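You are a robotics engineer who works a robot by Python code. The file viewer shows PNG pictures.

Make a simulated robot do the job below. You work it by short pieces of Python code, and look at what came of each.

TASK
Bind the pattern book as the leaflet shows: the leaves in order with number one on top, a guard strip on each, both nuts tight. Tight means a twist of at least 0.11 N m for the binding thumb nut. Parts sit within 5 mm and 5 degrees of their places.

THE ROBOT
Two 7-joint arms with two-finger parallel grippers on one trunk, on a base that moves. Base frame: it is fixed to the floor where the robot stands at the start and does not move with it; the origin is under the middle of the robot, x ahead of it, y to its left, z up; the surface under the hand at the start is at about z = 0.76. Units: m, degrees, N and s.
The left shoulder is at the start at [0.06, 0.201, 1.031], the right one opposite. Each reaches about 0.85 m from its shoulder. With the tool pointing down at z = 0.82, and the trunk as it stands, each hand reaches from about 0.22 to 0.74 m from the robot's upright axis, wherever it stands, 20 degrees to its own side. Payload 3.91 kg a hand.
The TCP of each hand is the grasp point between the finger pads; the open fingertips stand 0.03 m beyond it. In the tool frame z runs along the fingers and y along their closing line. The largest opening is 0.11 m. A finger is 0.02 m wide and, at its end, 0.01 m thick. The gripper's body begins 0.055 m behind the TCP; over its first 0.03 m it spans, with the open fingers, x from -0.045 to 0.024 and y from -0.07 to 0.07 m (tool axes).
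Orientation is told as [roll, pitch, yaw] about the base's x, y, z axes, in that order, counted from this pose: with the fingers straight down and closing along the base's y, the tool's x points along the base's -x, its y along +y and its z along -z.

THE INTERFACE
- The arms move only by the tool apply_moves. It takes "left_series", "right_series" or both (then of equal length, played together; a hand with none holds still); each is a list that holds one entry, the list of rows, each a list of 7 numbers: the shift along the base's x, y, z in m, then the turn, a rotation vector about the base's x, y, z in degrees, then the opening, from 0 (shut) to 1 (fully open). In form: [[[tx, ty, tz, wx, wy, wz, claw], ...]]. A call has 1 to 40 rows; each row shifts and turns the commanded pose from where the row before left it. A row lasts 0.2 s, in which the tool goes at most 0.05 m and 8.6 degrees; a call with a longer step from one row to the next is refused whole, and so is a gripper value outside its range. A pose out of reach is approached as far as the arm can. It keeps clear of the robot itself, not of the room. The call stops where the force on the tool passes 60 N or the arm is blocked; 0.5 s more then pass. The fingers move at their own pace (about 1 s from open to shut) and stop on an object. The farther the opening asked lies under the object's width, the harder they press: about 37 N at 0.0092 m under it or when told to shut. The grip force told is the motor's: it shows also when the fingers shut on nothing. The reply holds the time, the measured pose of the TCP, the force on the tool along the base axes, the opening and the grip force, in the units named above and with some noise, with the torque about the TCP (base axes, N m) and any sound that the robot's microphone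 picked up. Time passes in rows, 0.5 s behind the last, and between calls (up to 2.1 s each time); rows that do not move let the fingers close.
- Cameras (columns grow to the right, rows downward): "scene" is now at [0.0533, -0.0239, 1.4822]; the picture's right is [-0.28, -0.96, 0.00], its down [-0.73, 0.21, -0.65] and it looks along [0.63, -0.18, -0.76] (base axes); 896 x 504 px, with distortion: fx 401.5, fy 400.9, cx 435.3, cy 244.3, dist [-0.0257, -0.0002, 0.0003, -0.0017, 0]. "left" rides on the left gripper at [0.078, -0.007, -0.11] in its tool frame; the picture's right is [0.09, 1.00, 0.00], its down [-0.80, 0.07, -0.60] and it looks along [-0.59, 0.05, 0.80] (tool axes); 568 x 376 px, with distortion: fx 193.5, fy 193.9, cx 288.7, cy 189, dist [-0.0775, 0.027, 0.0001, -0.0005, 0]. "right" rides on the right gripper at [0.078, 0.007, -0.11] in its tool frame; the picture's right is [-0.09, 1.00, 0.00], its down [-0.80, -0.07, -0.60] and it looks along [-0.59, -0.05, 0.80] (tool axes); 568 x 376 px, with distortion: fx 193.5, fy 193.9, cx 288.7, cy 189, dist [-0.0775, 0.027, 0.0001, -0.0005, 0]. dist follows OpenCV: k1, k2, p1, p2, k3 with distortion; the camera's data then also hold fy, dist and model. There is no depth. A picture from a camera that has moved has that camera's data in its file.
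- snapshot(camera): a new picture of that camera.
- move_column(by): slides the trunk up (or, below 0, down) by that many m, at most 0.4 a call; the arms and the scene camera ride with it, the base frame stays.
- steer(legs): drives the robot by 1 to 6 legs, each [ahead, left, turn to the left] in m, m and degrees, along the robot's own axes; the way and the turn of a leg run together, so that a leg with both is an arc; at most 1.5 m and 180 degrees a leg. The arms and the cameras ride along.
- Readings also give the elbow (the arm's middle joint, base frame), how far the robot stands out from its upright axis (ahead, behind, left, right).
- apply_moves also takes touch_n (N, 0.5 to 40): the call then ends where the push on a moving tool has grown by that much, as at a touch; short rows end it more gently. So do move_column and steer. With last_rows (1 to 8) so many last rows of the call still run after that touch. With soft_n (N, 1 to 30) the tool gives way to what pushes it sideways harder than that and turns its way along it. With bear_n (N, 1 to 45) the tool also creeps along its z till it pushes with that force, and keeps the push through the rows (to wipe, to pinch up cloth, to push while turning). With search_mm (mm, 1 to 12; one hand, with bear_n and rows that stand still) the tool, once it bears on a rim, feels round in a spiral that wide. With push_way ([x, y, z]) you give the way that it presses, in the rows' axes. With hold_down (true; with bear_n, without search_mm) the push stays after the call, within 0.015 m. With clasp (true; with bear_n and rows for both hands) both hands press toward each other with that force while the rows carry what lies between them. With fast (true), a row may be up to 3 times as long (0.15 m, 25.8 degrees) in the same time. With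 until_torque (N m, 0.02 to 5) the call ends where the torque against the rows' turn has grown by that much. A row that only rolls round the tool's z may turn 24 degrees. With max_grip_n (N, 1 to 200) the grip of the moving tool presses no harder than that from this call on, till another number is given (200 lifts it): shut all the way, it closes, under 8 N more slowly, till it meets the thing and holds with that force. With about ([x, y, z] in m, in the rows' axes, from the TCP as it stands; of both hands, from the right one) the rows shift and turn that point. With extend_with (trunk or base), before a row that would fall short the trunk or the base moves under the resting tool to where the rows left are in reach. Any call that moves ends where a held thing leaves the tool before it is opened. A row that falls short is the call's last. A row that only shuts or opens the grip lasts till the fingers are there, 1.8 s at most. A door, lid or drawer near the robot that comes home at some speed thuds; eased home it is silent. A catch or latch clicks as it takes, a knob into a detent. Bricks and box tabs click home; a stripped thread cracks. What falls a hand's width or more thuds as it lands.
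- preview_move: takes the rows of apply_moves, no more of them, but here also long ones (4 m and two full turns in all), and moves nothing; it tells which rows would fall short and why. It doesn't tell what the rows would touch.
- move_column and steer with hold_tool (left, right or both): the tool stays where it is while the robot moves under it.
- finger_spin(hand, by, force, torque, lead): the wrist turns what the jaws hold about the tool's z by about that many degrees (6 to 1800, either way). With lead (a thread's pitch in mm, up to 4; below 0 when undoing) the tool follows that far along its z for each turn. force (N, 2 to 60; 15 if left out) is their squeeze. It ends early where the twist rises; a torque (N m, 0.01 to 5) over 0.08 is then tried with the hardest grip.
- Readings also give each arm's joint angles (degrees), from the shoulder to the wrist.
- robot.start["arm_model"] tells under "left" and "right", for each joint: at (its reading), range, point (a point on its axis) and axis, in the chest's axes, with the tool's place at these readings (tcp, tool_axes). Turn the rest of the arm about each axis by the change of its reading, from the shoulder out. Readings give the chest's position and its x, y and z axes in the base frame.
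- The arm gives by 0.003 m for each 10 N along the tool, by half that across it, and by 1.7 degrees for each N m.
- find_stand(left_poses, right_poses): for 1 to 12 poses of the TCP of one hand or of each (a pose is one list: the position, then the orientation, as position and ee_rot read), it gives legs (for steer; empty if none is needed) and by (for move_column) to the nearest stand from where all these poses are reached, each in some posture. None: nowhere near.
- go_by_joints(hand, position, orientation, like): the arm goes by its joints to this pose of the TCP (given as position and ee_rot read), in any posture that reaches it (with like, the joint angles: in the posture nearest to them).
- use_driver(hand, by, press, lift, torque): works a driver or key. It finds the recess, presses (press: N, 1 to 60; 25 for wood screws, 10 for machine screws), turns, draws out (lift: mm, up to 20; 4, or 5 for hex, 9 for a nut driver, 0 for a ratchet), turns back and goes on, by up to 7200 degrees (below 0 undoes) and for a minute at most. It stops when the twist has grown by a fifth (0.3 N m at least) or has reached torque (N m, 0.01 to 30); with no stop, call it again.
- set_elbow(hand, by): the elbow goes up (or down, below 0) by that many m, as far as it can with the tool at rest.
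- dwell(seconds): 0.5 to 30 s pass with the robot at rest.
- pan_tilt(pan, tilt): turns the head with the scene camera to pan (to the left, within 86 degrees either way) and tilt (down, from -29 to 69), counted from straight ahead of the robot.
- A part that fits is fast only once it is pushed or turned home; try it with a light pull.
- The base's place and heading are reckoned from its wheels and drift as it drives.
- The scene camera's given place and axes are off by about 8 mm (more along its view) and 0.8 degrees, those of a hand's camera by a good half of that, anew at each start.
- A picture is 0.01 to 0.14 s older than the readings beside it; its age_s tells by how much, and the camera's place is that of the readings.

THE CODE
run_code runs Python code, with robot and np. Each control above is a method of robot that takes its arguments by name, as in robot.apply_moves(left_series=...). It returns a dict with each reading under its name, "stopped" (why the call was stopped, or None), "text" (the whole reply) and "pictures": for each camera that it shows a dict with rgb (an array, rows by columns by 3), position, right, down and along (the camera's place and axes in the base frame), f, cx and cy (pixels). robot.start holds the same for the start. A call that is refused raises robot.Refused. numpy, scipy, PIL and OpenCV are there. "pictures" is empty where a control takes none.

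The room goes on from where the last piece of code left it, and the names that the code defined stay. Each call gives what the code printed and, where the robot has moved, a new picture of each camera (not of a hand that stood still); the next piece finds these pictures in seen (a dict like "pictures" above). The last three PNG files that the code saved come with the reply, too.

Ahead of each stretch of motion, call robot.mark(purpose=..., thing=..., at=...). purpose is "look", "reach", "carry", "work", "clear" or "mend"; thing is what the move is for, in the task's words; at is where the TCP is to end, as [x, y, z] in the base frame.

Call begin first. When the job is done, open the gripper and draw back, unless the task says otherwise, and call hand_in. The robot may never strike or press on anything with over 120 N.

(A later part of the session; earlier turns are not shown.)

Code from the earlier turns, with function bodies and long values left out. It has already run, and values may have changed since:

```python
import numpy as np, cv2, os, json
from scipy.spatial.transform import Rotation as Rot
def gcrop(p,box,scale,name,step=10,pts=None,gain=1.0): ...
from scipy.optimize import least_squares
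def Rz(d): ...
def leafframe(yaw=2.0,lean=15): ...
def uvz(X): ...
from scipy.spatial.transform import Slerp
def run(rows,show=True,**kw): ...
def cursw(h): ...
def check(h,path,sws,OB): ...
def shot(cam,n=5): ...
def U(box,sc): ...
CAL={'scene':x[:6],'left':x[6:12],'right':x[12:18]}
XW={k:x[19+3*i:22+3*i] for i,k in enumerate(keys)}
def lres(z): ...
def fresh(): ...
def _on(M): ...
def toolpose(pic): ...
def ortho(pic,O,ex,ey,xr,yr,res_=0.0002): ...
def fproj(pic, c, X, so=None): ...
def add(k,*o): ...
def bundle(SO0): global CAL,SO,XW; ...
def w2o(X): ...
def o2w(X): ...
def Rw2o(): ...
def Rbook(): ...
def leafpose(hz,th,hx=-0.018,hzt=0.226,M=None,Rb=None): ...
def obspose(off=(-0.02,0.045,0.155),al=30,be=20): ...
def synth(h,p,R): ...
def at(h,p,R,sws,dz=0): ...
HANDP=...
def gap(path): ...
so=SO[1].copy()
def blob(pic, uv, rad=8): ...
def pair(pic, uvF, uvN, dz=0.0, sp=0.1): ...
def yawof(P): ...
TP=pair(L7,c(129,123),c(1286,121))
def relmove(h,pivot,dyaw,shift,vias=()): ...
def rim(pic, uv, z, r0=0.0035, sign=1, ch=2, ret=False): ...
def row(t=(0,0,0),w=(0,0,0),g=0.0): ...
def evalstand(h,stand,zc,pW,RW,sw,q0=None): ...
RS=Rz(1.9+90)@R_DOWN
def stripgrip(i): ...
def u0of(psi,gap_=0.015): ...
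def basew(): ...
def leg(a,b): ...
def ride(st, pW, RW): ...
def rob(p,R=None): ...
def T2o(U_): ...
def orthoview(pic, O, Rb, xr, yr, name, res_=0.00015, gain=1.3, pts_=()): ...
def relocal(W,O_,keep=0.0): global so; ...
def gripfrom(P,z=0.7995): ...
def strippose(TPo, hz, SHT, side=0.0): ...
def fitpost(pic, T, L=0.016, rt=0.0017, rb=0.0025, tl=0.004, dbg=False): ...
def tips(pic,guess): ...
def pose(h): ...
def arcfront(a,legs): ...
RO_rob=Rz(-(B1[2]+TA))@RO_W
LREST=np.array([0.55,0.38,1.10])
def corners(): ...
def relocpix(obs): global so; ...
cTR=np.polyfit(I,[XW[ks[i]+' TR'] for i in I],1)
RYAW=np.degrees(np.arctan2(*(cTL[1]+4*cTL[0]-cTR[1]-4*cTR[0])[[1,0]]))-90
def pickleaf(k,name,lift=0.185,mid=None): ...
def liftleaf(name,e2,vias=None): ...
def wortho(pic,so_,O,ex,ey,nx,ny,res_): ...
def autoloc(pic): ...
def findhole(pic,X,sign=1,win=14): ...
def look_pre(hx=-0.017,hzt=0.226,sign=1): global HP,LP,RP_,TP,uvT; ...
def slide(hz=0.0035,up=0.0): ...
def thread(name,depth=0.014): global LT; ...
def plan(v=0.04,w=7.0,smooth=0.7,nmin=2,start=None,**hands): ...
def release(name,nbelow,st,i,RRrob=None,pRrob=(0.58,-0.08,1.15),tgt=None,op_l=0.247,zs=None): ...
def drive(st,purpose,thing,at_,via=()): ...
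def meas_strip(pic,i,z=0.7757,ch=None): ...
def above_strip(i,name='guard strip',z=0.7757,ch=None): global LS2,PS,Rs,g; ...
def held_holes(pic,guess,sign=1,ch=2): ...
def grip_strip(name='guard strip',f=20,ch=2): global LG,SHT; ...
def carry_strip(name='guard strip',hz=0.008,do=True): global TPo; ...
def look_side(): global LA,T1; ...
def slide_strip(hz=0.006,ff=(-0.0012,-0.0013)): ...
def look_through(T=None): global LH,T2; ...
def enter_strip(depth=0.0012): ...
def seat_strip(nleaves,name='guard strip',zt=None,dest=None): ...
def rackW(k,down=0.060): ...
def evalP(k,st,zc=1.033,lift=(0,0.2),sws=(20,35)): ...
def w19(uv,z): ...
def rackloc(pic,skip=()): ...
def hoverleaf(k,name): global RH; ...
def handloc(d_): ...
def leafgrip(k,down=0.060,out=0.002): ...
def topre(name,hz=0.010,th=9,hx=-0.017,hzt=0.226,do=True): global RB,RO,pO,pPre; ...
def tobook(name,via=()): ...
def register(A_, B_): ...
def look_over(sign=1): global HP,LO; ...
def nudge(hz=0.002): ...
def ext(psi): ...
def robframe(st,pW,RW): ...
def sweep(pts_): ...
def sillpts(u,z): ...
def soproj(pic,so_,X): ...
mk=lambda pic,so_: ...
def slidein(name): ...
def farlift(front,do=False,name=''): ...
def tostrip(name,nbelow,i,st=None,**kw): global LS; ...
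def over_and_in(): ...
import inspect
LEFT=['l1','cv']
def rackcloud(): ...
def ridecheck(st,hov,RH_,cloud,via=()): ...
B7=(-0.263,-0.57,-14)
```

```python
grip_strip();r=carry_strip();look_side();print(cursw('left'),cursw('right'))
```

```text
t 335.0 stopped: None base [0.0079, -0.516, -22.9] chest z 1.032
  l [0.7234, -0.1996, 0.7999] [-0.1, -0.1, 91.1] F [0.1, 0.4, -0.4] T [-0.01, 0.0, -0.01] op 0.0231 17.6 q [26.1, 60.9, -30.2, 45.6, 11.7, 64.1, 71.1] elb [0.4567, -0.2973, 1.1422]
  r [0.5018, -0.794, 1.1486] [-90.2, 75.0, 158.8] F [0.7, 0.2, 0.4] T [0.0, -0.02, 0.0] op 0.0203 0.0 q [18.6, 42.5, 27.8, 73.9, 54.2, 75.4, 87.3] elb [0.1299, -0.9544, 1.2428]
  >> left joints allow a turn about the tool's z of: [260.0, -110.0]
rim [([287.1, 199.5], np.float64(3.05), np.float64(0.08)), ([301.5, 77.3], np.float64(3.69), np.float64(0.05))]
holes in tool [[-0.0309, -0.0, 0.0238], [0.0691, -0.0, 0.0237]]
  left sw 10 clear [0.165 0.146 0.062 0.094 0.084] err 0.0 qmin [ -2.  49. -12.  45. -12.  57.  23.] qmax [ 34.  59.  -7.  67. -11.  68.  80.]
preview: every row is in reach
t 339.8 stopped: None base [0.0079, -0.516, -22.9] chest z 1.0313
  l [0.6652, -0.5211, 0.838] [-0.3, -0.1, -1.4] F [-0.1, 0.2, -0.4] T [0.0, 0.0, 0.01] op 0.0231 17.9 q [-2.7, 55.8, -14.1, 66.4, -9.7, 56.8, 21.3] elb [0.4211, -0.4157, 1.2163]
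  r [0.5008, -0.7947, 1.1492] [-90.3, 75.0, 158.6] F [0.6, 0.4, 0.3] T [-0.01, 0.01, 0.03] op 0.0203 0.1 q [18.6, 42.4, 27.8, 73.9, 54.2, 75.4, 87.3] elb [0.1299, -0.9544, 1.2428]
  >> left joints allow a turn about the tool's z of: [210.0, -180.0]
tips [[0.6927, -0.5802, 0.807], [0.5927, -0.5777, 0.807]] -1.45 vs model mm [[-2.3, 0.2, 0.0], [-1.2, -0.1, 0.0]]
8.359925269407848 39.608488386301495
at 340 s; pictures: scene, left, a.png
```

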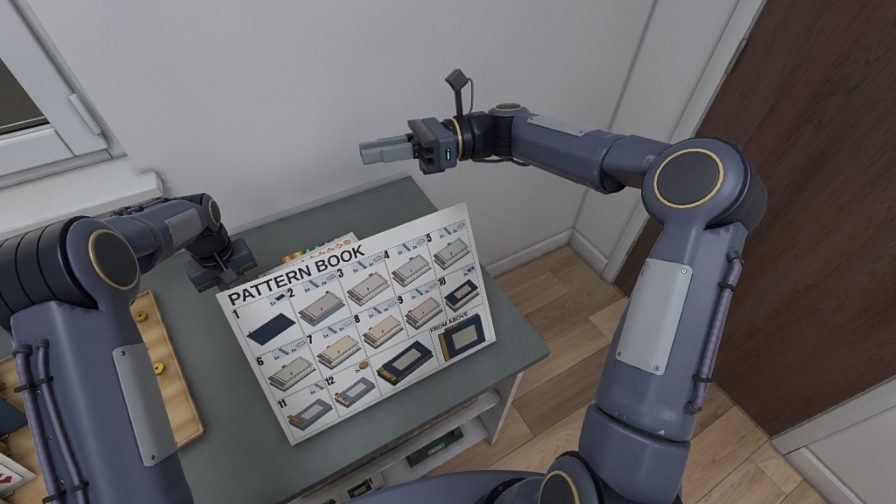

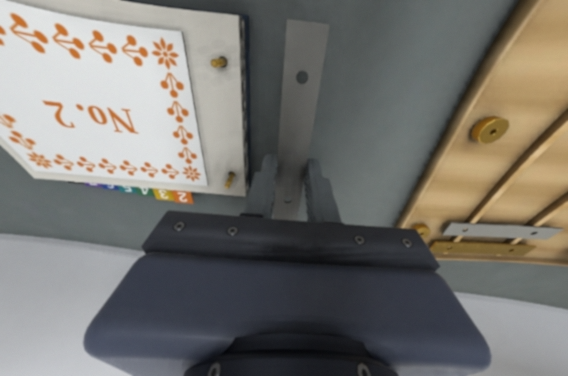

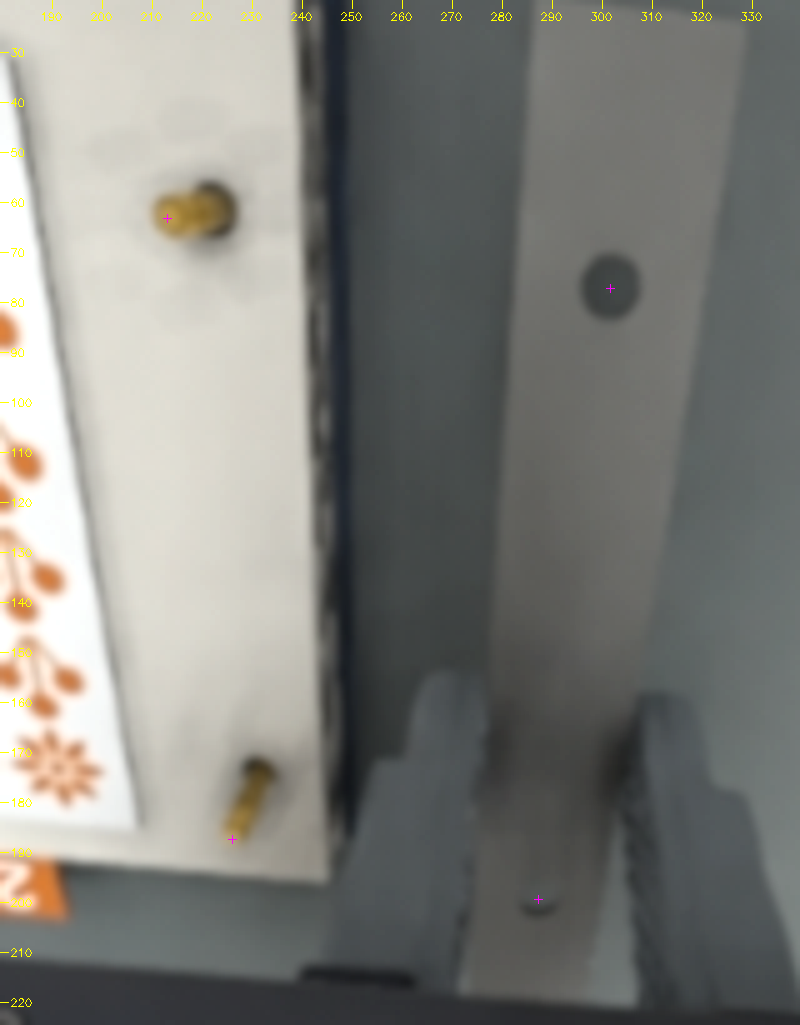

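```python
over_and_in()
```

```text
t 340.9 stopped: None base [0.0079, -0.516, -22.9] chest z 1.0314
  l [0.6626, -0.5787, 0.8392] [-0.1, 0.1, -1.5] F [0.1, -0.6, -0.6] T [0.02, 0.03, 0.01] op 0.0231 18.2 q [-7.4, 60.3, -13.9, 60.9, -9.3, 59.8, 26.3] elb [0.4204, -0.4536, 1.2028]
  r [0.5007, -0.7949, 1.1493] [-90.4, 75.0, 158.7] F [0.0, -0.3, -0.3] T [-0.03, 0.03, -0.01] op 0.0203 0.0 q [18.6, 42.4, 27.8, 73.9, 54.2, 75.4, 87.3] elb [0.128, -0.9538, 1.2418]
  >> left joints allow a turn about the tool's z of: [220.0, -170.0]
holes-tips by arm mm [[2.08, 0.14, 7.53], [1.38, 0.42, 7.65]] by sight [[0.64, 0.35, 7.53], [-0.06, 0.64, 7.65]]
t 342.0 stopped: None base [0.0079, -0.516, -22.9] chest z 1.0314
  l [0.6616, -0.5776, 0.8321] [-0.1, 0.1, -1.5] F [0.7, -1.3, -0.1] T [0.0, 0.02, 0.03] op 0.0231 17.5 q [-7.1, 60.9, -13.8, 61.3, -9.2, 58.7, 26.3] elb [0.4223, -0.449, 1.2015]
  r [0.5007, -0.7949, 1.1493] [-90.3, 75.0, 158.7] F [-0.3, -0.1, 1.0] T [0.01, 0.01, 0.0] op 0.0203 0.1 q [18.6, 42.4, 27.8, 73.9, 54.2, 75.4, 87.3] elb [0.1266, -0.9556, 1.2422]
  >> left joints allow a turn about the tool's z of: [220.0, -170.0]
holes-tips by arm mm [[-0.36, 1.21, -1.77], [-1.07, 1.25, -1.73]] by sight [[0.14, 1.23, -1.77], [-0.56, 1.27, -1.73]]
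at 342 s; pictures: scene, left, b.png, a.png
```

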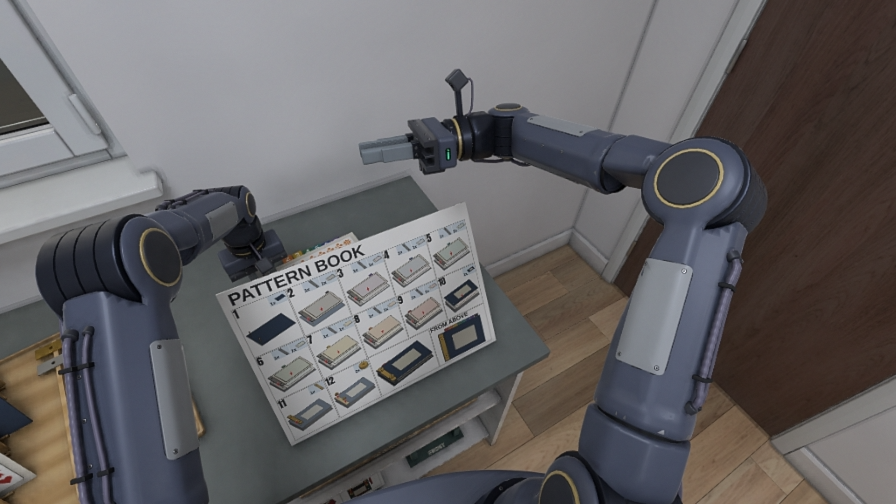

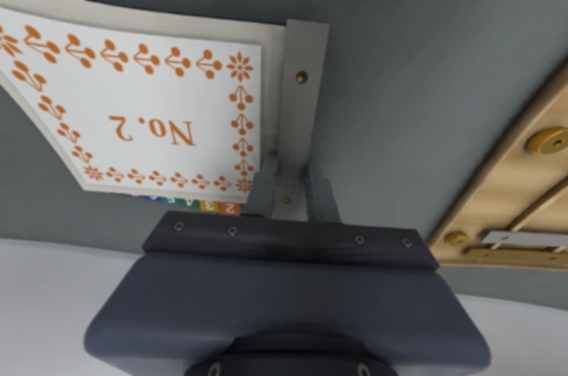

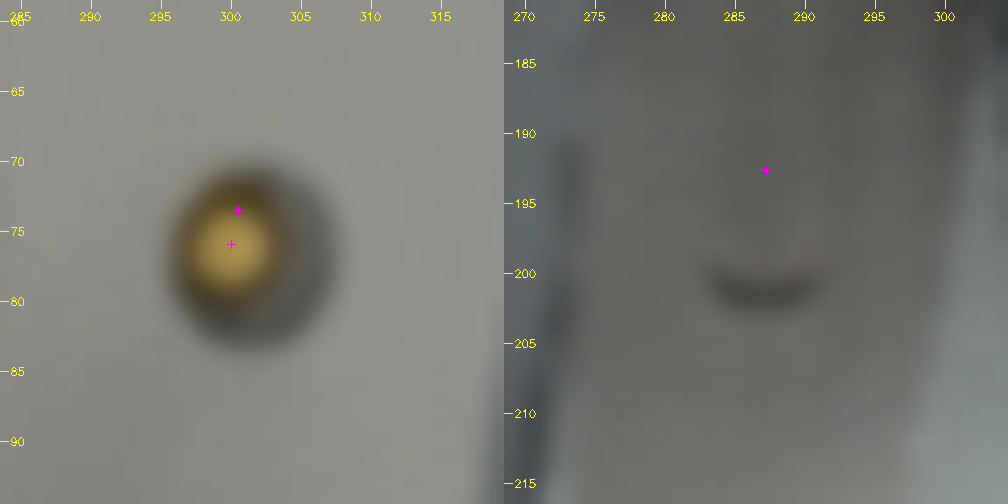

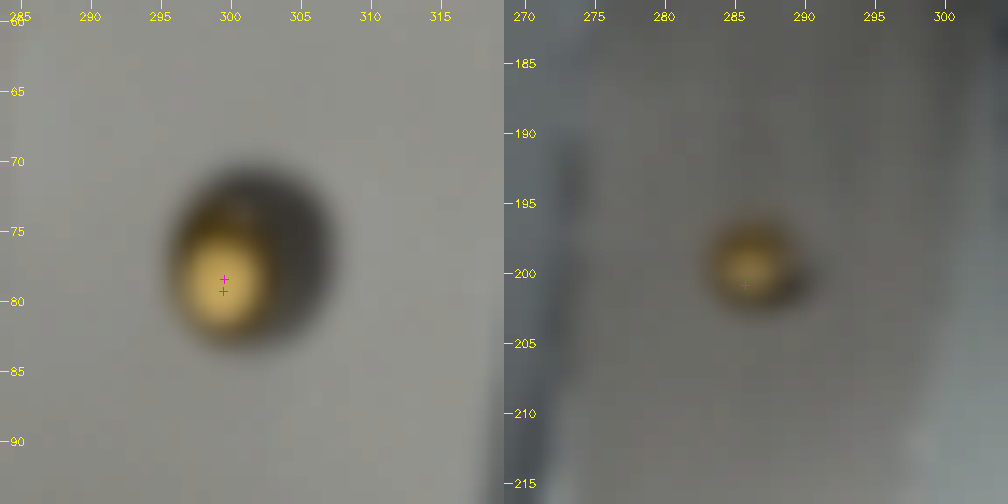

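```python
def seat_strip(nleaves,name='guard strip',zt=None,dest=None,sh=(0,0)):
    p,R=pose('left');zt=0.7648+0.0029*(nleaves-1) if zt is None else zt;dz=zt+0.0294+0.002-p[2]
    r=run({'left':[row([sh[0],sh[1],dz*.15]),row([0,0,dz*.3]),row([0,0,dz*.35]),row([0,0,dz*.2])]},touch_n=6)
    LE=shot('left',3);gcrop(LE,(240,10,360,230),3.5,'b.png',gain=1.5)
    p,R=toolpose(LE);print('let go at',p);pe,Re=rob(LREST,RO_rob) if dest is None else dest[:2]
    robot.mark(purpose='clear',thing=name,at=list(map(float,pe)))
    rows,path=plan(start={'left':(p,R,0.27)},left=[(p+[0,0,0.06],R,0.33),(p+[0,0.08,0.17],Slerp([0,1],Rot.from_matrix([R,Re]))(0.3).as_matrix(),0.6),(pe,Re,1.0)]) if dest is None else plan(start={'left':(p,R,0.27)},left=dest[2](p,R))
    rows['left']=[row(g=0.27)]+rows['left'];return run(rows)
r=seat_strip(7,sh=(0,-0.0009))
for P in [(-0.29,-0.11,8.3),(-0.31,-0.11,8.3),(-0.31,-0.09,8.3)]:
    evalP('l1',P,sws=(40,48),lift=(0,));print(sweep([basew(),P]),arcfront(basew(),[leg(basew(),np.array(P))]))
```

```text
t 343.7 stopped: stopped in row 4 (left hand): the force on the tool changed by as much as was asked; the commanded pose now lies on the row's line, as far along as the tool got base [0.0079, -0.516, -22.9] chest z 1.0312
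  l [0.6606, -0.5775, 0.8203] [-0.1, 0.1, -1.5] F [1.1, 0.5, -0.4] T [0.01, -0.04, -0.01] op 0.0231 17.5 q [-6.8, 61.9, -13.8, 61.3, -9.2, 57.6, 26.3] elb [0.4251, -0.4493, 1.1923]
  r [0.5008, -0.7949, 1.1492] [-90.3, 75.0, 158.7] F [1.0, 0.0, 0.9] T [0.02, 0.0, 0.01] op 0.0203 0.1 q [18.6, 42.4, 27.8, 73.9, 54.2, 75.4, 87.3] elb [0.1297, -0.955, 1.241]
  >> left joints allow a turn about the tool's z of: [220.0, -170.0]
  >> stopped in row 4 (left hand): the force on the tool changed by as much as was asked; the commanded pose now lies on the row's line, as far along as the tool got
let go at [ 0.6606 -0.5776  0.8205]
t 348.4 stopped: None base [0.0079, -0.516, -22.9] chest z 1.0316
  l [0.6636, -0.3815, 1.1] [-20.9, 31.1, 54.9] F [-0.4, 0.3, -0.2] T [-0.03, 0.02, 0.0] op 0.1082 0.1 q [16.3, 29.5, -13.9, 56.5, 26.0, 88.3, 53.4] elb [0.3473, -0.2849, 1.2929]
  r [0.5009, -0.7942, 1.1493] [-90.2, 75.1, 158.7] F [-0.4, 0.3, 0.1] T [0.03, -0.02, 0.01] op 0.0203 0.0 q [18.6, 42.5, 27.8, 73.8, 54.2, 75.4, 87.4] elb [0.1294, -0.9558, 1.2423]
  >> left joints allow a turn about the tool's z of: [240.0, -120.0]
l1 (-0.29, -0.11, 8.3) 0 40 [25. 72. 19. 77. 50. 71. 54.] 0.0 [0.084 0.064 0.056]
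l1 (-0.29, -0.11, 8.3) 0 48 [30. 74. 27. 77. 43. 67. 58.] 0.0 [0.074 0.054 0.042]
0.076 (np.float64(0.0156), array([-0.29, -0.11,  8.3 ]))
l1 (-0.31, -0.11, 8.3) 0 40 [24. 74. 19. 71. 49. 73. 57.] 0.0 [0.096 0.076 0.063]
l1 (-0.31, -0.11, 8.3) 0 48 [29. 75. 27. 71. 42. 69. 61.] 0.0 [0.085 0.065 0.051]
0.076 (np.float64(0.0145), array([-0.31, -0.11,  8.3 ]))
l1 (-0.31, -0.09, 8.3) 0 40 [27. 73. 20. 71. 48. 74. 58.] 0.0 [0.103 0.083 0.069]
l1 (-0.31, -0.09, 8.3) 0 48 [31. 75. 28. 71. 40. 71. 62.] 0.0 [0.093 0.073 0.057]
0.076 (np.float64(0.0146), array([-0.31, -0.09,  8.3 ]))
at 348 s; pictures: scene, left, b.png
```

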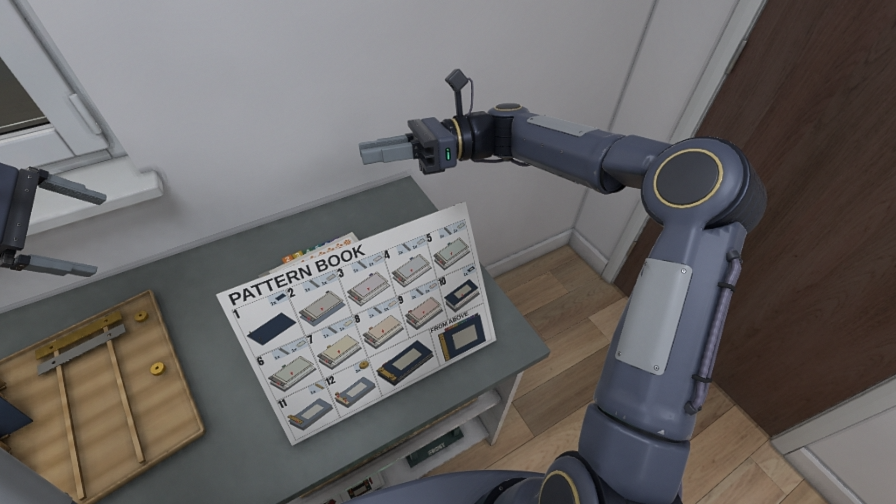

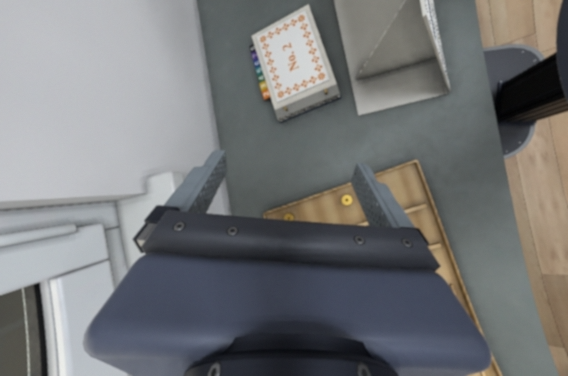

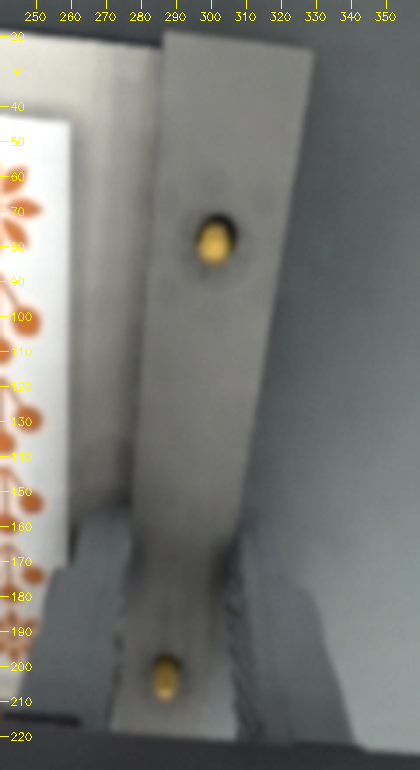

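```python
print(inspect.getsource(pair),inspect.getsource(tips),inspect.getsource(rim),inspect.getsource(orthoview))
L0=shot('left',10);gcrop(L0,(240,20,360,140),8,'a.png',step=10,gain=1.2)
gcrop(LA,(200,40,260,200),6,'b.png',step=5)
print(pair(LA,[221.5,61.5],[231.3,174.0]),pair(LP,[283.6,120.8],[388.2,123.2]),TP)
```

```text
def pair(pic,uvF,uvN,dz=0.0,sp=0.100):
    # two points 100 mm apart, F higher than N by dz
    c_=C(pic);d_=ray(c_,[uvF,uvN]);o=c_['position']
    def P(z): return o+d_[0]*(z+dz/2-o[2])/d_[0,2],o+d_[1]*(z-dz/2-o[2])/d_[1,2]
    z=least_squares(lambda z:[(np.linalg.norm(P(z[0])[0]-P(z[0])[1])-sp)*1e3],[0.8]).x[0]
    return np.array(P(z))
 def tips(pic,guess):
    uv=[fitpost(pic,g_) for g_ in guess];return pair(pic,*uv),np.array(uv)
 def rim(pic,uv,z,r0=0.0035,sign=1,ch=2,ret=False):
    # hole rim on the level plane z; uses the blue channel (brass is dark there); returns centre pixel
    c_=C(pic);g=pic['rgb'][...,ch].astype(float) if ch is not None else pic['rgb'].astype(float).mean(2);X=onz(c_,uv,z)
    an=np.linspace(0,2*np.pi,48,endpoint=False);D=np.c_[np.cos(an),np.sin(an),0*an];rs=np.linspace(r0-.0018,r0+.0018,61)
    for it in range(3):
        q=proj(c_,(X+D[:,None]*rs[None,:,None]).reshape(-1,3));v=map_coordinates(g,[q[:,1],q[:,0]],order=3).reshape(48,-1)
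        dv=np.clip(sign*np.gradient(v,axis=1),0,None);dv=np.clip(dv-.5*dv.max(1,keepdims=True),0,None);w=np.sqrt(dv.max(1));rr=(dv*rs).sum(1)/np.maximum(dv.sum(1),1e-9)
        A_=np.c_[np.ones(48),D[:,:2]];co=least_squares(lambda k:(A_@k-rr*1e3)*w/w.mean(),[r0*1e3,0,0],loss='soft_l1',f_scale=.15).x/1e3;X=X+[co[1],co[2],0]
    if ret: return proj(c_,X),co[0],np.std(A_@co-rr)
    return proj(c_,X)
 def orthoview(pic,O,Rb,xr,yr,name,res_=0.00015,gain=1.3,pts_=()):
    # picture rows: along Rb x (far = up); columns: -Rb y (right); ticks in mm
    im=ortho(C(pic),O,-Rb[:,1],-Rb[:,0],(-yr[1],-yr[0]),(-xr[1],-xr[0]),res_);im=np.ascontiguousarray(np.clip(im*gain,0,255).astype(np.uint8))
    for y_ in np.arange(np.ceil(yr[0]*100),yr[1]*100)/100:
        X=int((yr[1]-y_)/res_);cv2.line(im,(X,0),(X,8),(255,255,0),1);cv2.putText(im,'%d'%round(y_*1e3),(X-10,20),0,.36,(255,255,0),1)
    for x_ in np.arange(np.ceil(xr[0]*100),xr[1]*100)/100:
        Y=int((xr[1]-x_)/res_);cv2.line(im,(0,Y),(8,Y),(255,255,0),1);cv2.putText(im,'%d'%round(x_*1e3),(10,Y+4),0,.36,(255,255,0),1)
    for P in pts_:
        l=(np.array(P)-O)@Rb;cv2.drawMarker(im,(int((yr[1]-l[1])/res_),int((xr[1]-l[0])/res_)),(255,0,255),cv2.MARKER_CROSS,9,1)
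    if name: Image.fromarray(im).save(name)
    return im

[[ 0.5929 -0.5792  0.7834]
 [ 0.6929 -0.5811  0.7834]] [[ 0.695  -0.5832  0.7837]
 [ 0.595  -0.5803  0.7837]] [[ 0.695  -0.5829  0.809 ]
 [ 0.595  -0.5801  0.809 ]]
at 348 s; pictures: a.png, b.png
```

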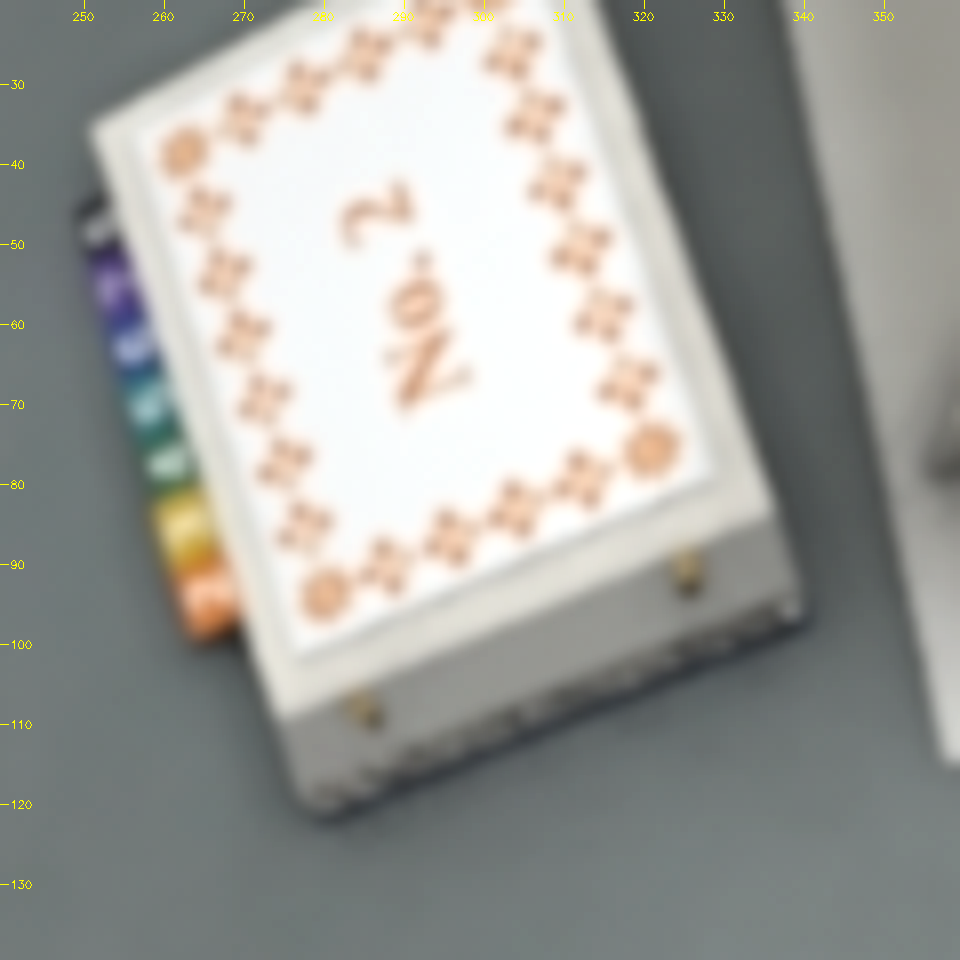

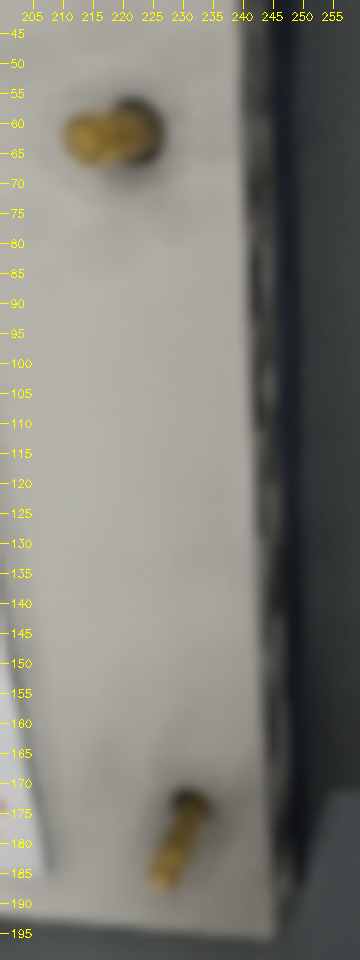

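```python
P1=(-0.31,-0.11,8.3)
r=drive(P1,'reach','leaf 1',w2o(rackW('l1')[0]));assert r['stopped'] is None
rackloc(shot('scene'));print(basew(),cursw('right'))
r=hoverleaf('l1','leaf 1');print(cursw('right'))
```

```text
[[-0.069, 0.451, 22.608]] (np.float64(0.0145), array([-0.31, -0.11,  8.3 ]))
t 351.4 stopped: None base [0.0273, -0.0777, -1.0] chest z 1.0317
  l [0.5829, 0.2906, 1.1004] [-20.9, 31.1, 76.7] F [1.1, -0.7, -0.1] T [-0.01, 0.0, 0.01] op 0.1082 0.0 q [16.3, 29.6, -13.9, 56.5, 26.0, 88.3, 53.4] elb [0.2551, 0.263, 1.2925]
  r [0.5864, -0.1516, 1.1493] [-90.2, 75.0, -179.4] F [0.1, -0.2, 0.6] T [-0.01, 0.02, 0.01] op 0.0203 0.1 q [18.6, 42.5, 27.8, 73.8, 54.2, 75.4, 87.4] elb [0.2977, -0.4406, 1.2414]
[-0.3112 -0.1247  7.5917]
['_tNL', '_tNR', '_tFR', '_n1', '_n2', '_lfb', '_r1', '_r2', '_lab', '_sail', '_sail2']
base [-0.3073 -0.1215  8.1179] moved by [0.0039 0.0032 0.5262] res [-0.2  0.1 -0.   0.2  0.1  0.1  0.   0.1 -0.3  0.1 -0.   0.  -0.2  0.1 -0.2  0.1  8.2 -1.9 -0.   0.   0.1  0. ]
[-0.3073 -0.1215  8.1179] 39.636022866390995
  right sw 25 clear [0.166 0.146 0.102 0.132 0.243] err 0.0 qmin [ 7. 40.  6. 71. 65. 80. 63.] qmax [10. 60.  7. 74. 67. 83. 83.]
  right sw 35 clear [0.144 0.124 0.086 0.132 0.243] err 0.0 qmin [15. 42. 17. 71. 57. 74. 66.] qmax [17. 62. 21. 74. 58. 78. 86.]
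preview: every row is in reach
t 353.3 stopped: None base [0.0273, -0.0778, -1.0] chest z 1.0317
  l [0.583, 0.2901, 1.1006] [-20.9, 31.1, 76.7] F [-0.3, -0.4, 0.5] T [0.02, 0.01, -0.01] op 0.1082 0.0 q [16.3, 29.5, -13.9, 56.5, 26.0, 88.2, 53.4] elb [0.2551, 0.263, 1.2925]
  r [0.5996, -0.1286, 0.9642] [-90.2, 75.4, -179.4] F [0.0, 0.2, -0.3] T [0.01, -0.01, 0.0] op 0.0203 0.1 q [20.6, 62.8, 24.2, 73.3, 51.0, 71.0, 68.1] elb [0.3642, -0.4399, 1.1376]
  >> right joints allow a turn about the tool's z of: [110.0, -300.0]
41.528003682951805
at 353 s; pictures: scene, right, left, b.png
```

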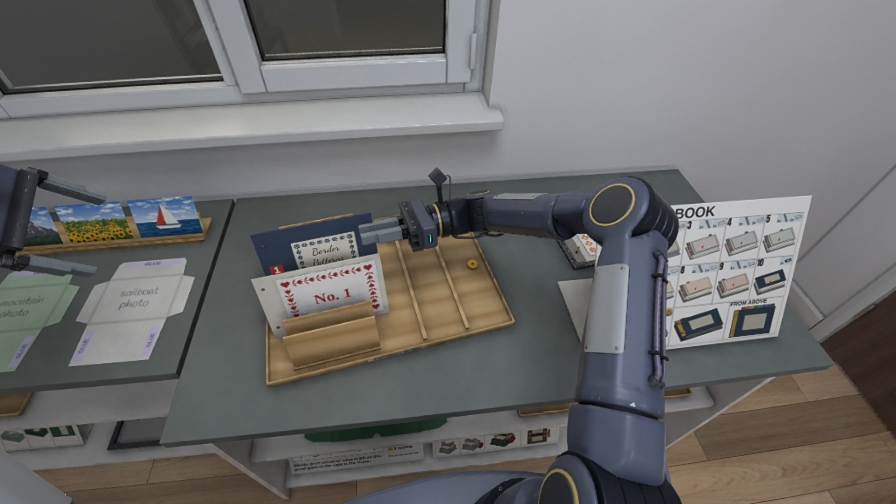

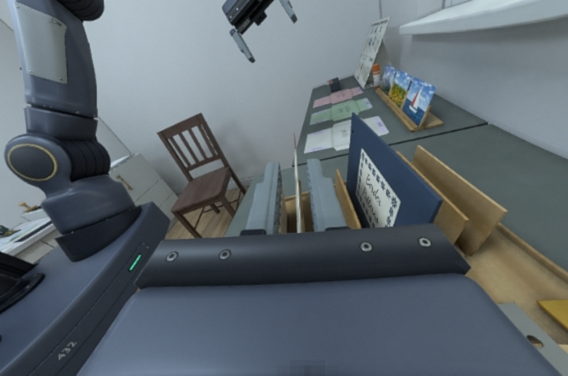

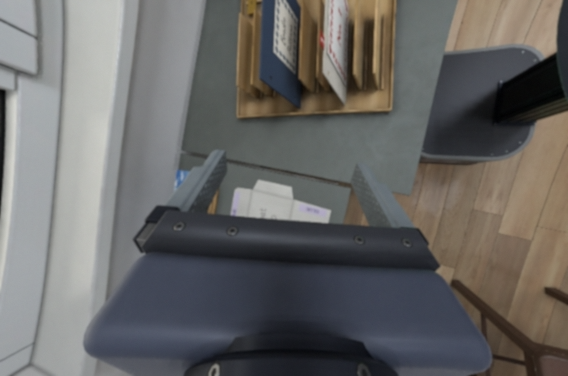

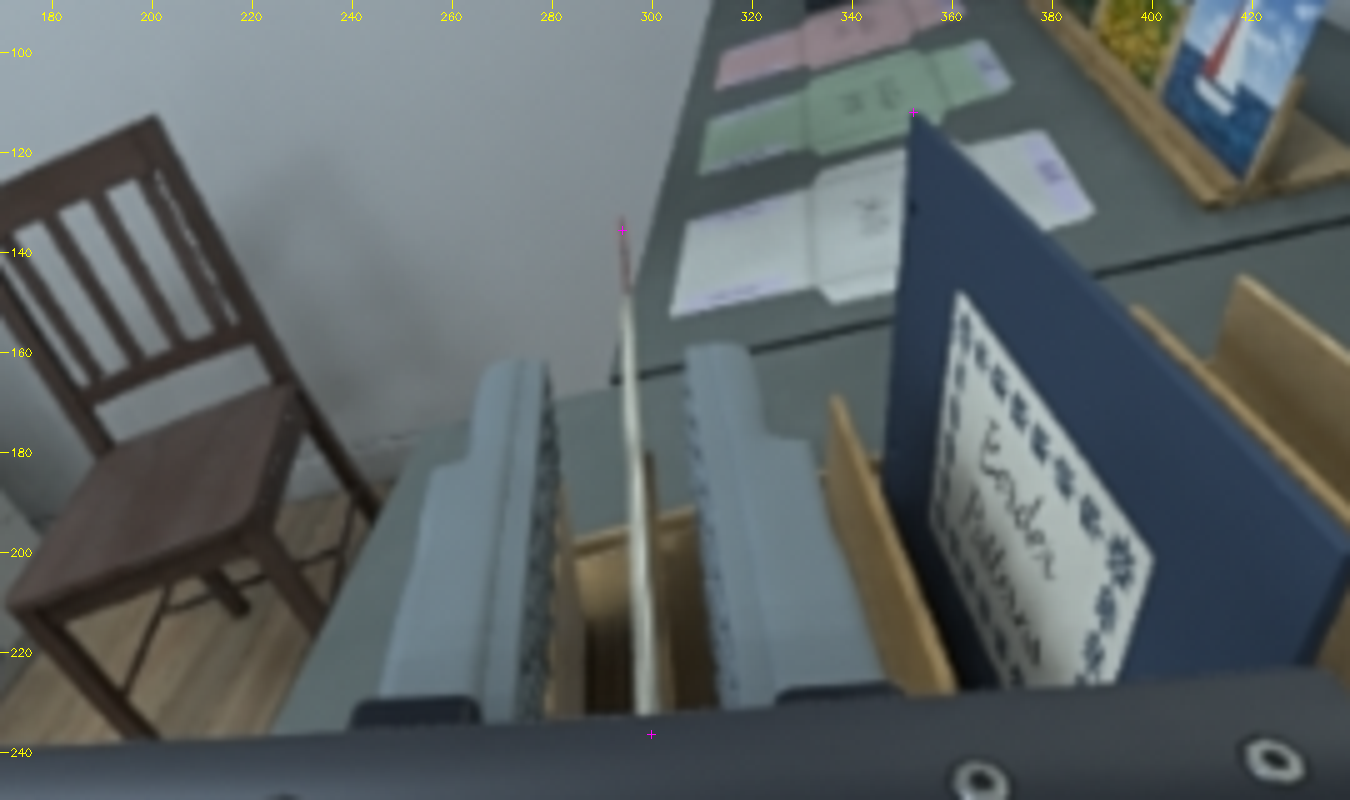

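```python
RH1=shot('right',8);so_RH1=np.array(so).copy()
evalP('l1',basew(),sws=(42,46),lift=(0,))
G,Rg_,e1,e2=pickleaf('l1','leaf 1')
r=liftleaf('leaf 1',e2);LEFT=['cv'];print(cursw('right'))
Scv2=shot('scene',10);so_Scv2=np.array(so).copy();gcrop(Scv2,(235,195,395,345),7,'a.png',step=10,gain=1.8)
```

```text
l1 [-0.3073 -0.1216  8.1179] 0 42 [24. 74. 21. 72. 49. 71. 58.] 0.0 [0.088 0.068 0.056]
l1 [-0.3073 -0.1216  8.1179] 0 46 [26. 75. 25. 72. 45. 69. 59.] 0.0 [0.083 0.063 0.05 ]
t 356.0 stopped: None base [0.0273, -0.0778, -1.0] chest z 1.0317
  l [0.5823, 0.291, 1.0993] [-20.9, 31.1, 76.7] F [0.2, -0.1, -0.5] T [0.01, 0.01, 0.0] op 0.1082 0.1 q [16.3, 29.5, -13.9, 56.5, 26.0, 88.2, 53.4] elb [0.2551, 0.263, 1.2925]
  r [0.5732, -0.1302, 0.8616] [-90.0, 75.4, -179.0] F [-0.5, -1.2, 0.6] T [-0.03, 0.01, 0.17] op 0.0024 37.0 q [24.3, 73.1, 21.7, 73.8, 48.7, 70.0, 57.3] elb [0.3793, -0.4473, 1.0804]
  >> right joints allow a turn about the tool's z of: [120.0, -280.0]
t 359.7 stopped: None base [0.0273, -0.0778, -1.0] chest z 1.0317
  l [0.5823, 0.2912, 1.0993] [-20.9, 31.1, 76.7] F [0.4, -0.3, 0.1] T [0.01, 0.0, -0.02] op 0.1082 0.1 q [16.3, 29.6, -13.9, 56.5, 26.0, 88.2, 53.4] elb [0.2551, 0.263, 1.2925]
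  r [0.6072, -0.1248, 1.171] [-80.2, 17.8, -178.9] F [0.1, -0.3, -0.2] T [-0.03, 0.01, 0.05] op 0.0024 37.3 q [5.2, 39.8, 14.5, 66.9, 53.7, 74.2, 152.2] elb [0.3004, -0.3956, 1.2693]
  >> right joints allow a turn about the tool's z of: [20.0, -360.0]
30.94192082601576
at 360 s; pictures: scene, right, a.png
```

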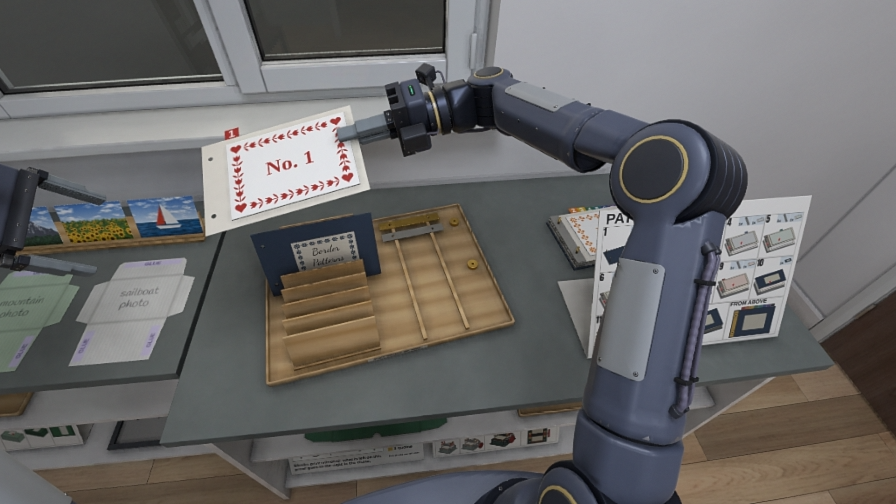

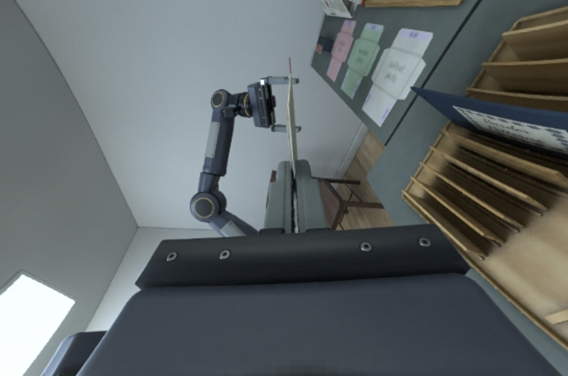

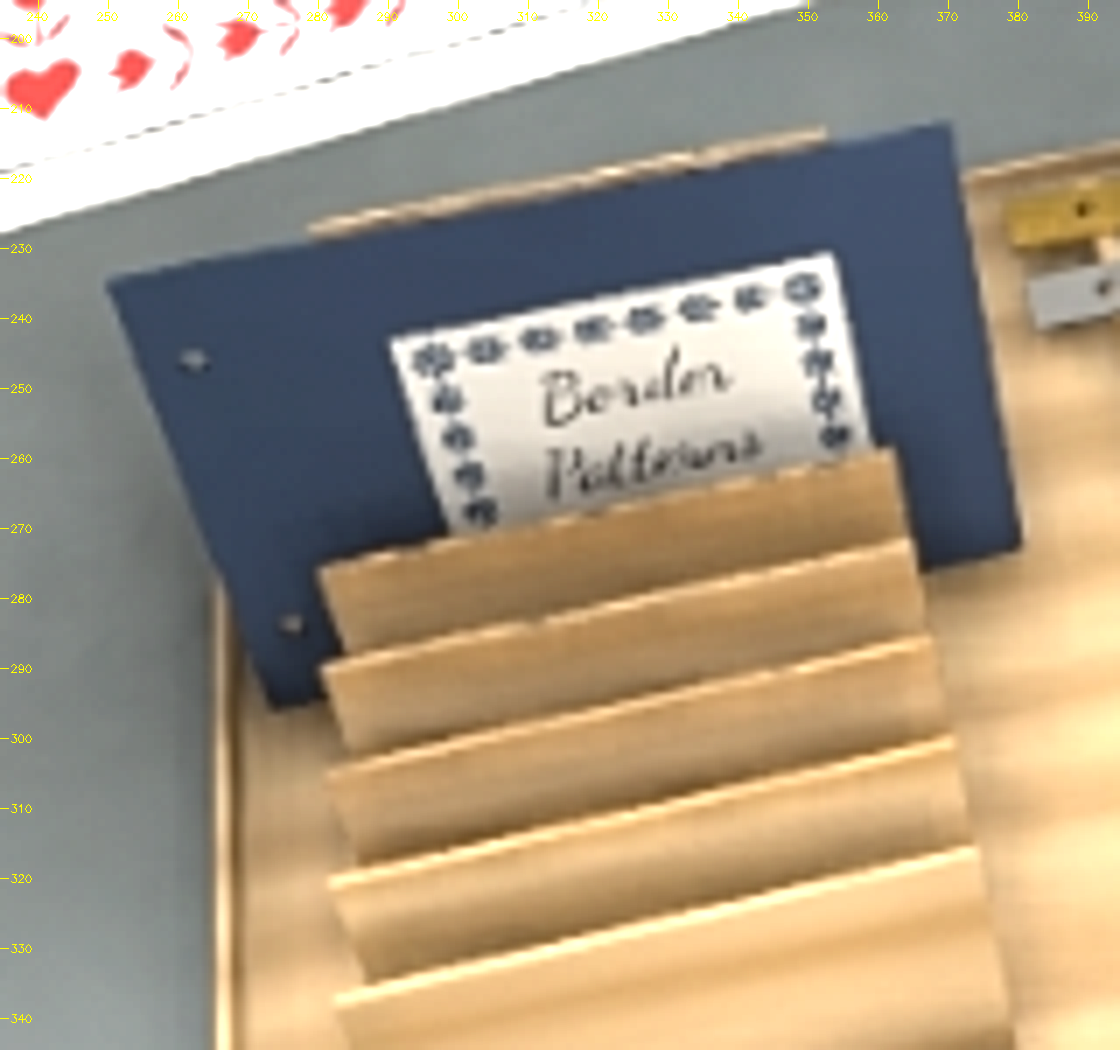

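```python
e1w,e2w,nw=leafframe(RYAW,14.6)
def onplane(pic,so_,uv,O,n,ex,ey):
    s=least_squares(lambda k:fproj(pic,CAL['scene'],O+k[0]*ex+k[1]*ey,so_)[0]-uv,[0,0]).x;return s
O=XW['cv TR'];print('off leaf plane',(O-(cTR[1]+5*cTR[0]))@np.array([e1w,e2w,nw]).T)
for nm,uv in dict(TR=(370.5,212.2),TL=(249.6,235.0),BR=(380.6,272.6),BL=(273.3,296.3),hU=(262.2,245.8),hD=(276.3,283.6)).items():
    print(nm,(onplane(Scv2,so_Scv2,np.array(uv),O,nw,e1w,e2w)*1e3).round(1))
tobook('leaf 1'); r=topre('leaf 1',hz=0.011); look_pre()
```

```text
off leaf plane [0.0033 0.0058 0.002 ]
TR [ 0.2 -0.3]
TL [-241.8   -0.2]
BR [  -1.2 -160.6]
BL [-241.5 -161.8]
hU [-226.4  -30. ]
hD [-226.1 -129.7]
[[-0.044, -0.709, 0.182]] (np.float64(0.017), array([-0.25, -0.83,  8.3 ]))
t 363.8 stopped: None base [-0.0254, -0.7979, -0.8] chest z 1.0329
  l [0.5245, -0.4245, 1.0984] [-20.8, 31.2, 77.2] F [0.6, -0.5, 0.0] T [0.03, -0.03, -0.01] op 0.1082 0.1 q [16.3, 29.6, -13.9, 56.5, 26.0, 88.2, 53.4] elb [0.1968, -0.4535, 1.2893]
  r [0.5507, -0.8393, 1.1693] [-80.2, 17.9, -178.4] F [0.2, 0.1, -0.4] T [-0.06, 0.02, 0.0] op 0.0024 37.4 q [5.3, 39.8, 14.5, 67.0, 53.7, 74.1, 152.0] elb [0.2469, -1.1123, 1.2704]
[-0.2452 -0.8409  8.3179]
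15 patches
base [-0.2448 -0.8387  8.2725] moved by [ 0.0004  0.0023 -0.0454] res [-0.   0.1  0.1  0.   0.   0.  -0.  -0.   0.  -0.   0.   0.   0.   0.  -0.1  0.  -0.  -0.   0.  -0.  -0.   0.  -0.  -0.   0.  -0.  -0.1 -0.   0.   0. ]
gap 0.065
  left sw 15 clear [0.145 0.125 0.033 0.08  0.072] err 0.0 qmin [16. 30. -9. 39. 23. 63. 52.] qmax [19. 65. -4. 56. 25. 88. 59.]
  right sw 20 clear [0.085 0.065 0.073 0.132 0.123] err 0.0 qmin [ -4.  40.  -2.  33.  62.  80. 149.] qmax [  8.  86.   0.  66.  63.  83. 158.]
preview: every row is in reach
leaf to leaflet 0.058
t 366.9 stopped: None base [-0.0254, -0.7977, -0.8] chest z 1.0316
  l [0.6577, -0.5228, 0.8361] [-21.3, 31.3, 76.9] F [-0.1, 0.3, -0.5] T [-0.05, -0.01, 0.02] op 0.1082 0.0 q [15.4, 65.0, -9.2, 45.0, 29.8, 63.6, 50.1] elb [0.3309, -0.4782, 1.1362]
  r [0.6423, -0.8387, 0.8527] [-81.1, 0.1, 178.3] F [-0.5, 0.3, 0.1] T [-0.07, -0.02, -0.03] op 0.0024 36.7 q [10.6, 85.1, 10.0, 34.7, 51.6, 78.4, 152.1] elb [0.3624, -1.0741, 1.0367]
  >> left joints allow a turn about the tool's z of: [240.0, -130.0]
  >> right joints allow a turn about the tool's z of: [20.0, -340.0]
10.650978825071103 30.590925842198384
tips [[0.6846, -0.5928, 0.8077], [0.5847, -0.5898, 0.8077]] -1.68 holes [[0.6799, -0.6197, 0.814], [0.58, -0.6163, 0.814]] -1.97 rim [(np.float64(3.2), np.float64(0.11)), (np.float64(3.43), np.float64(0.14))] in tool [[0.031, 0.0036, 0.2248], [-0.069, 0.0033, 0.2252]]
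at 367 s; pictures: scene, right, left, a.png, b.png
```

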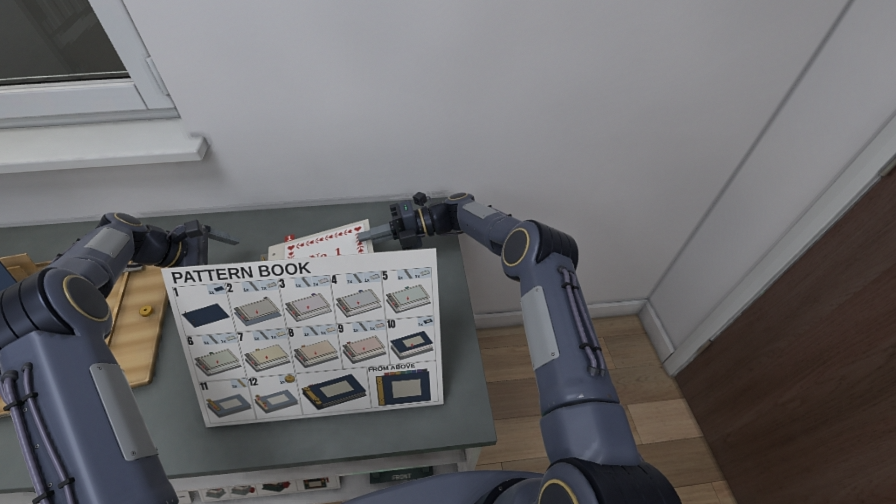

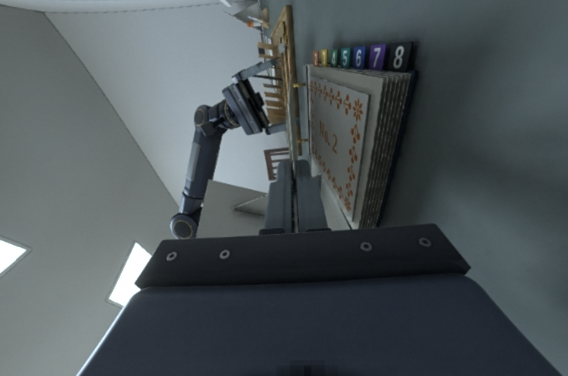

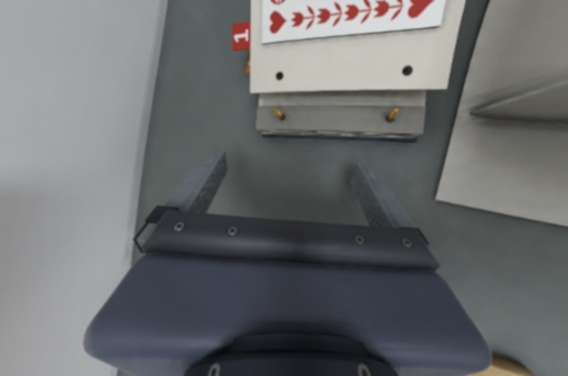

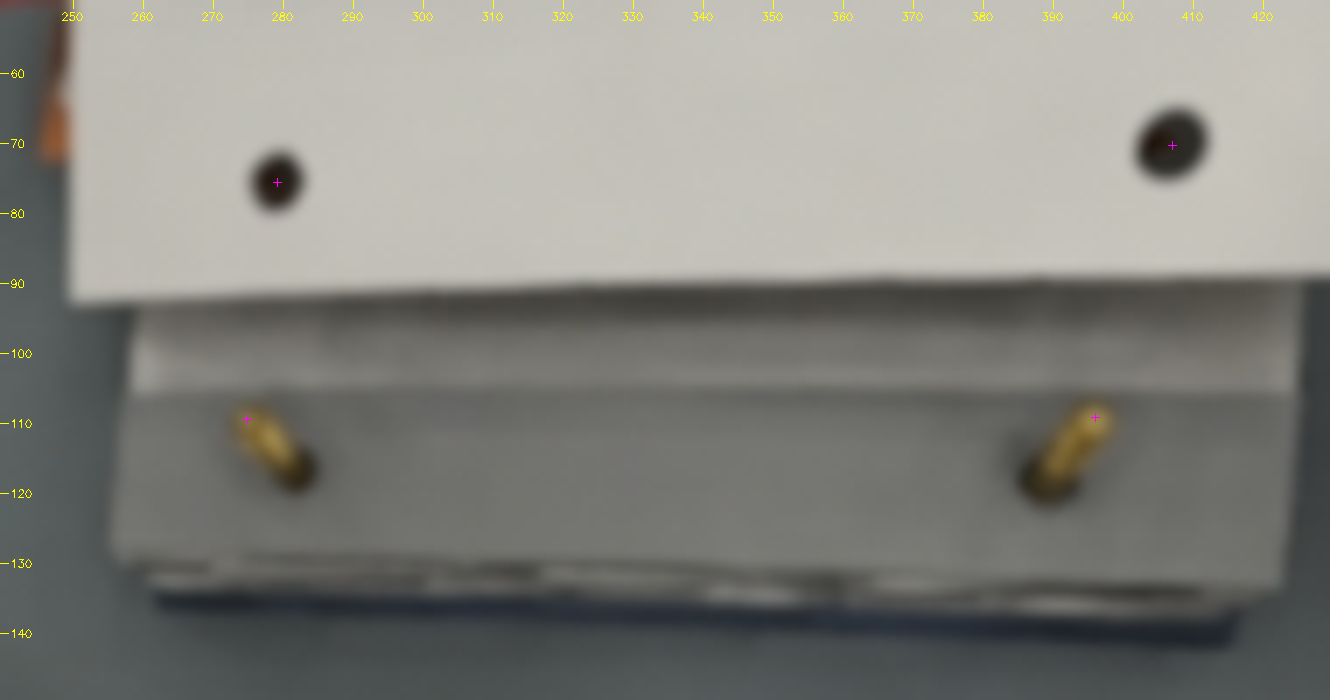

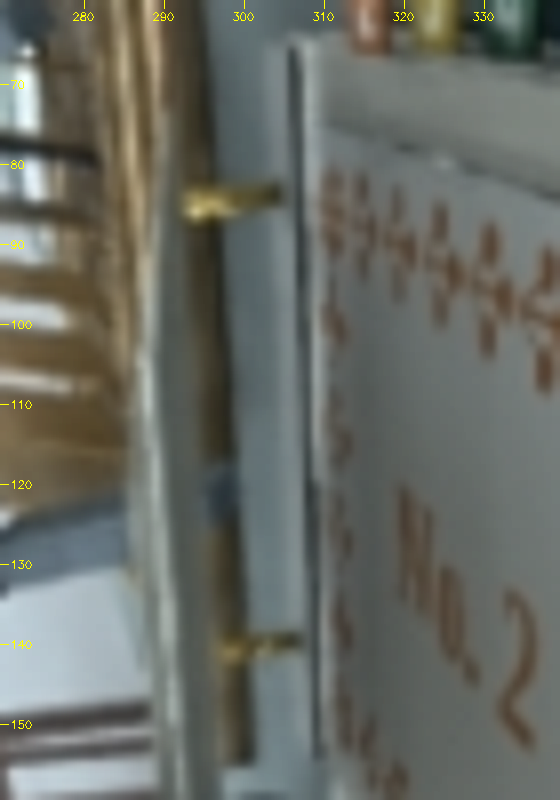

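```python
r=slide(0.0035,0.0015); look_over()
```

```text
t 368.8 stopped: None base [-0.0254, -0.7977, -0.8] chest z 1.0316
  l [0.6578, -0.5226, 0.8364] [-21.2, 31.2, 76.9] F [-0.3, 0.3, 0.0] T [0.0, -0.01, 0.03] op 0.1082 0.1 q [15.4, 65.0, -9.2, 45.0, 29.8, 63.6, 50.1] elb [0.3309, -0.4782, 1.1362]
  r [0.648, -0.813, 0.8503] [-81.1, 0.1, 178.4] F [0.6, -0.7, -0.8] T [-0.02, -0.04, 0.0] op 0.0024 37.3 q [8.2, 87.4, 10.4, 32.0, 51.9, 77.0, 153.4] elb [0.3665, -1.0535, 1.0297]
  >> right joints allow a turn about the tool's z of: [20.0, -340.0]
cam moved [0.  0.1 0.2]
background shift mm [[0.08, -0.01, 0.0], [-0.06, 0.01, 0.0], [-0.09, 0.0, -0.0]]
holes - tips mm [[0.48, -0.75, 3.61], [0.5, -0.16, 3.61]] rim [(np.float64(3.17), np.float64(0.15)), (np.float64(3.38), np.float64(0.19))]
at 369 s; pictures: scene, right, a.png
```

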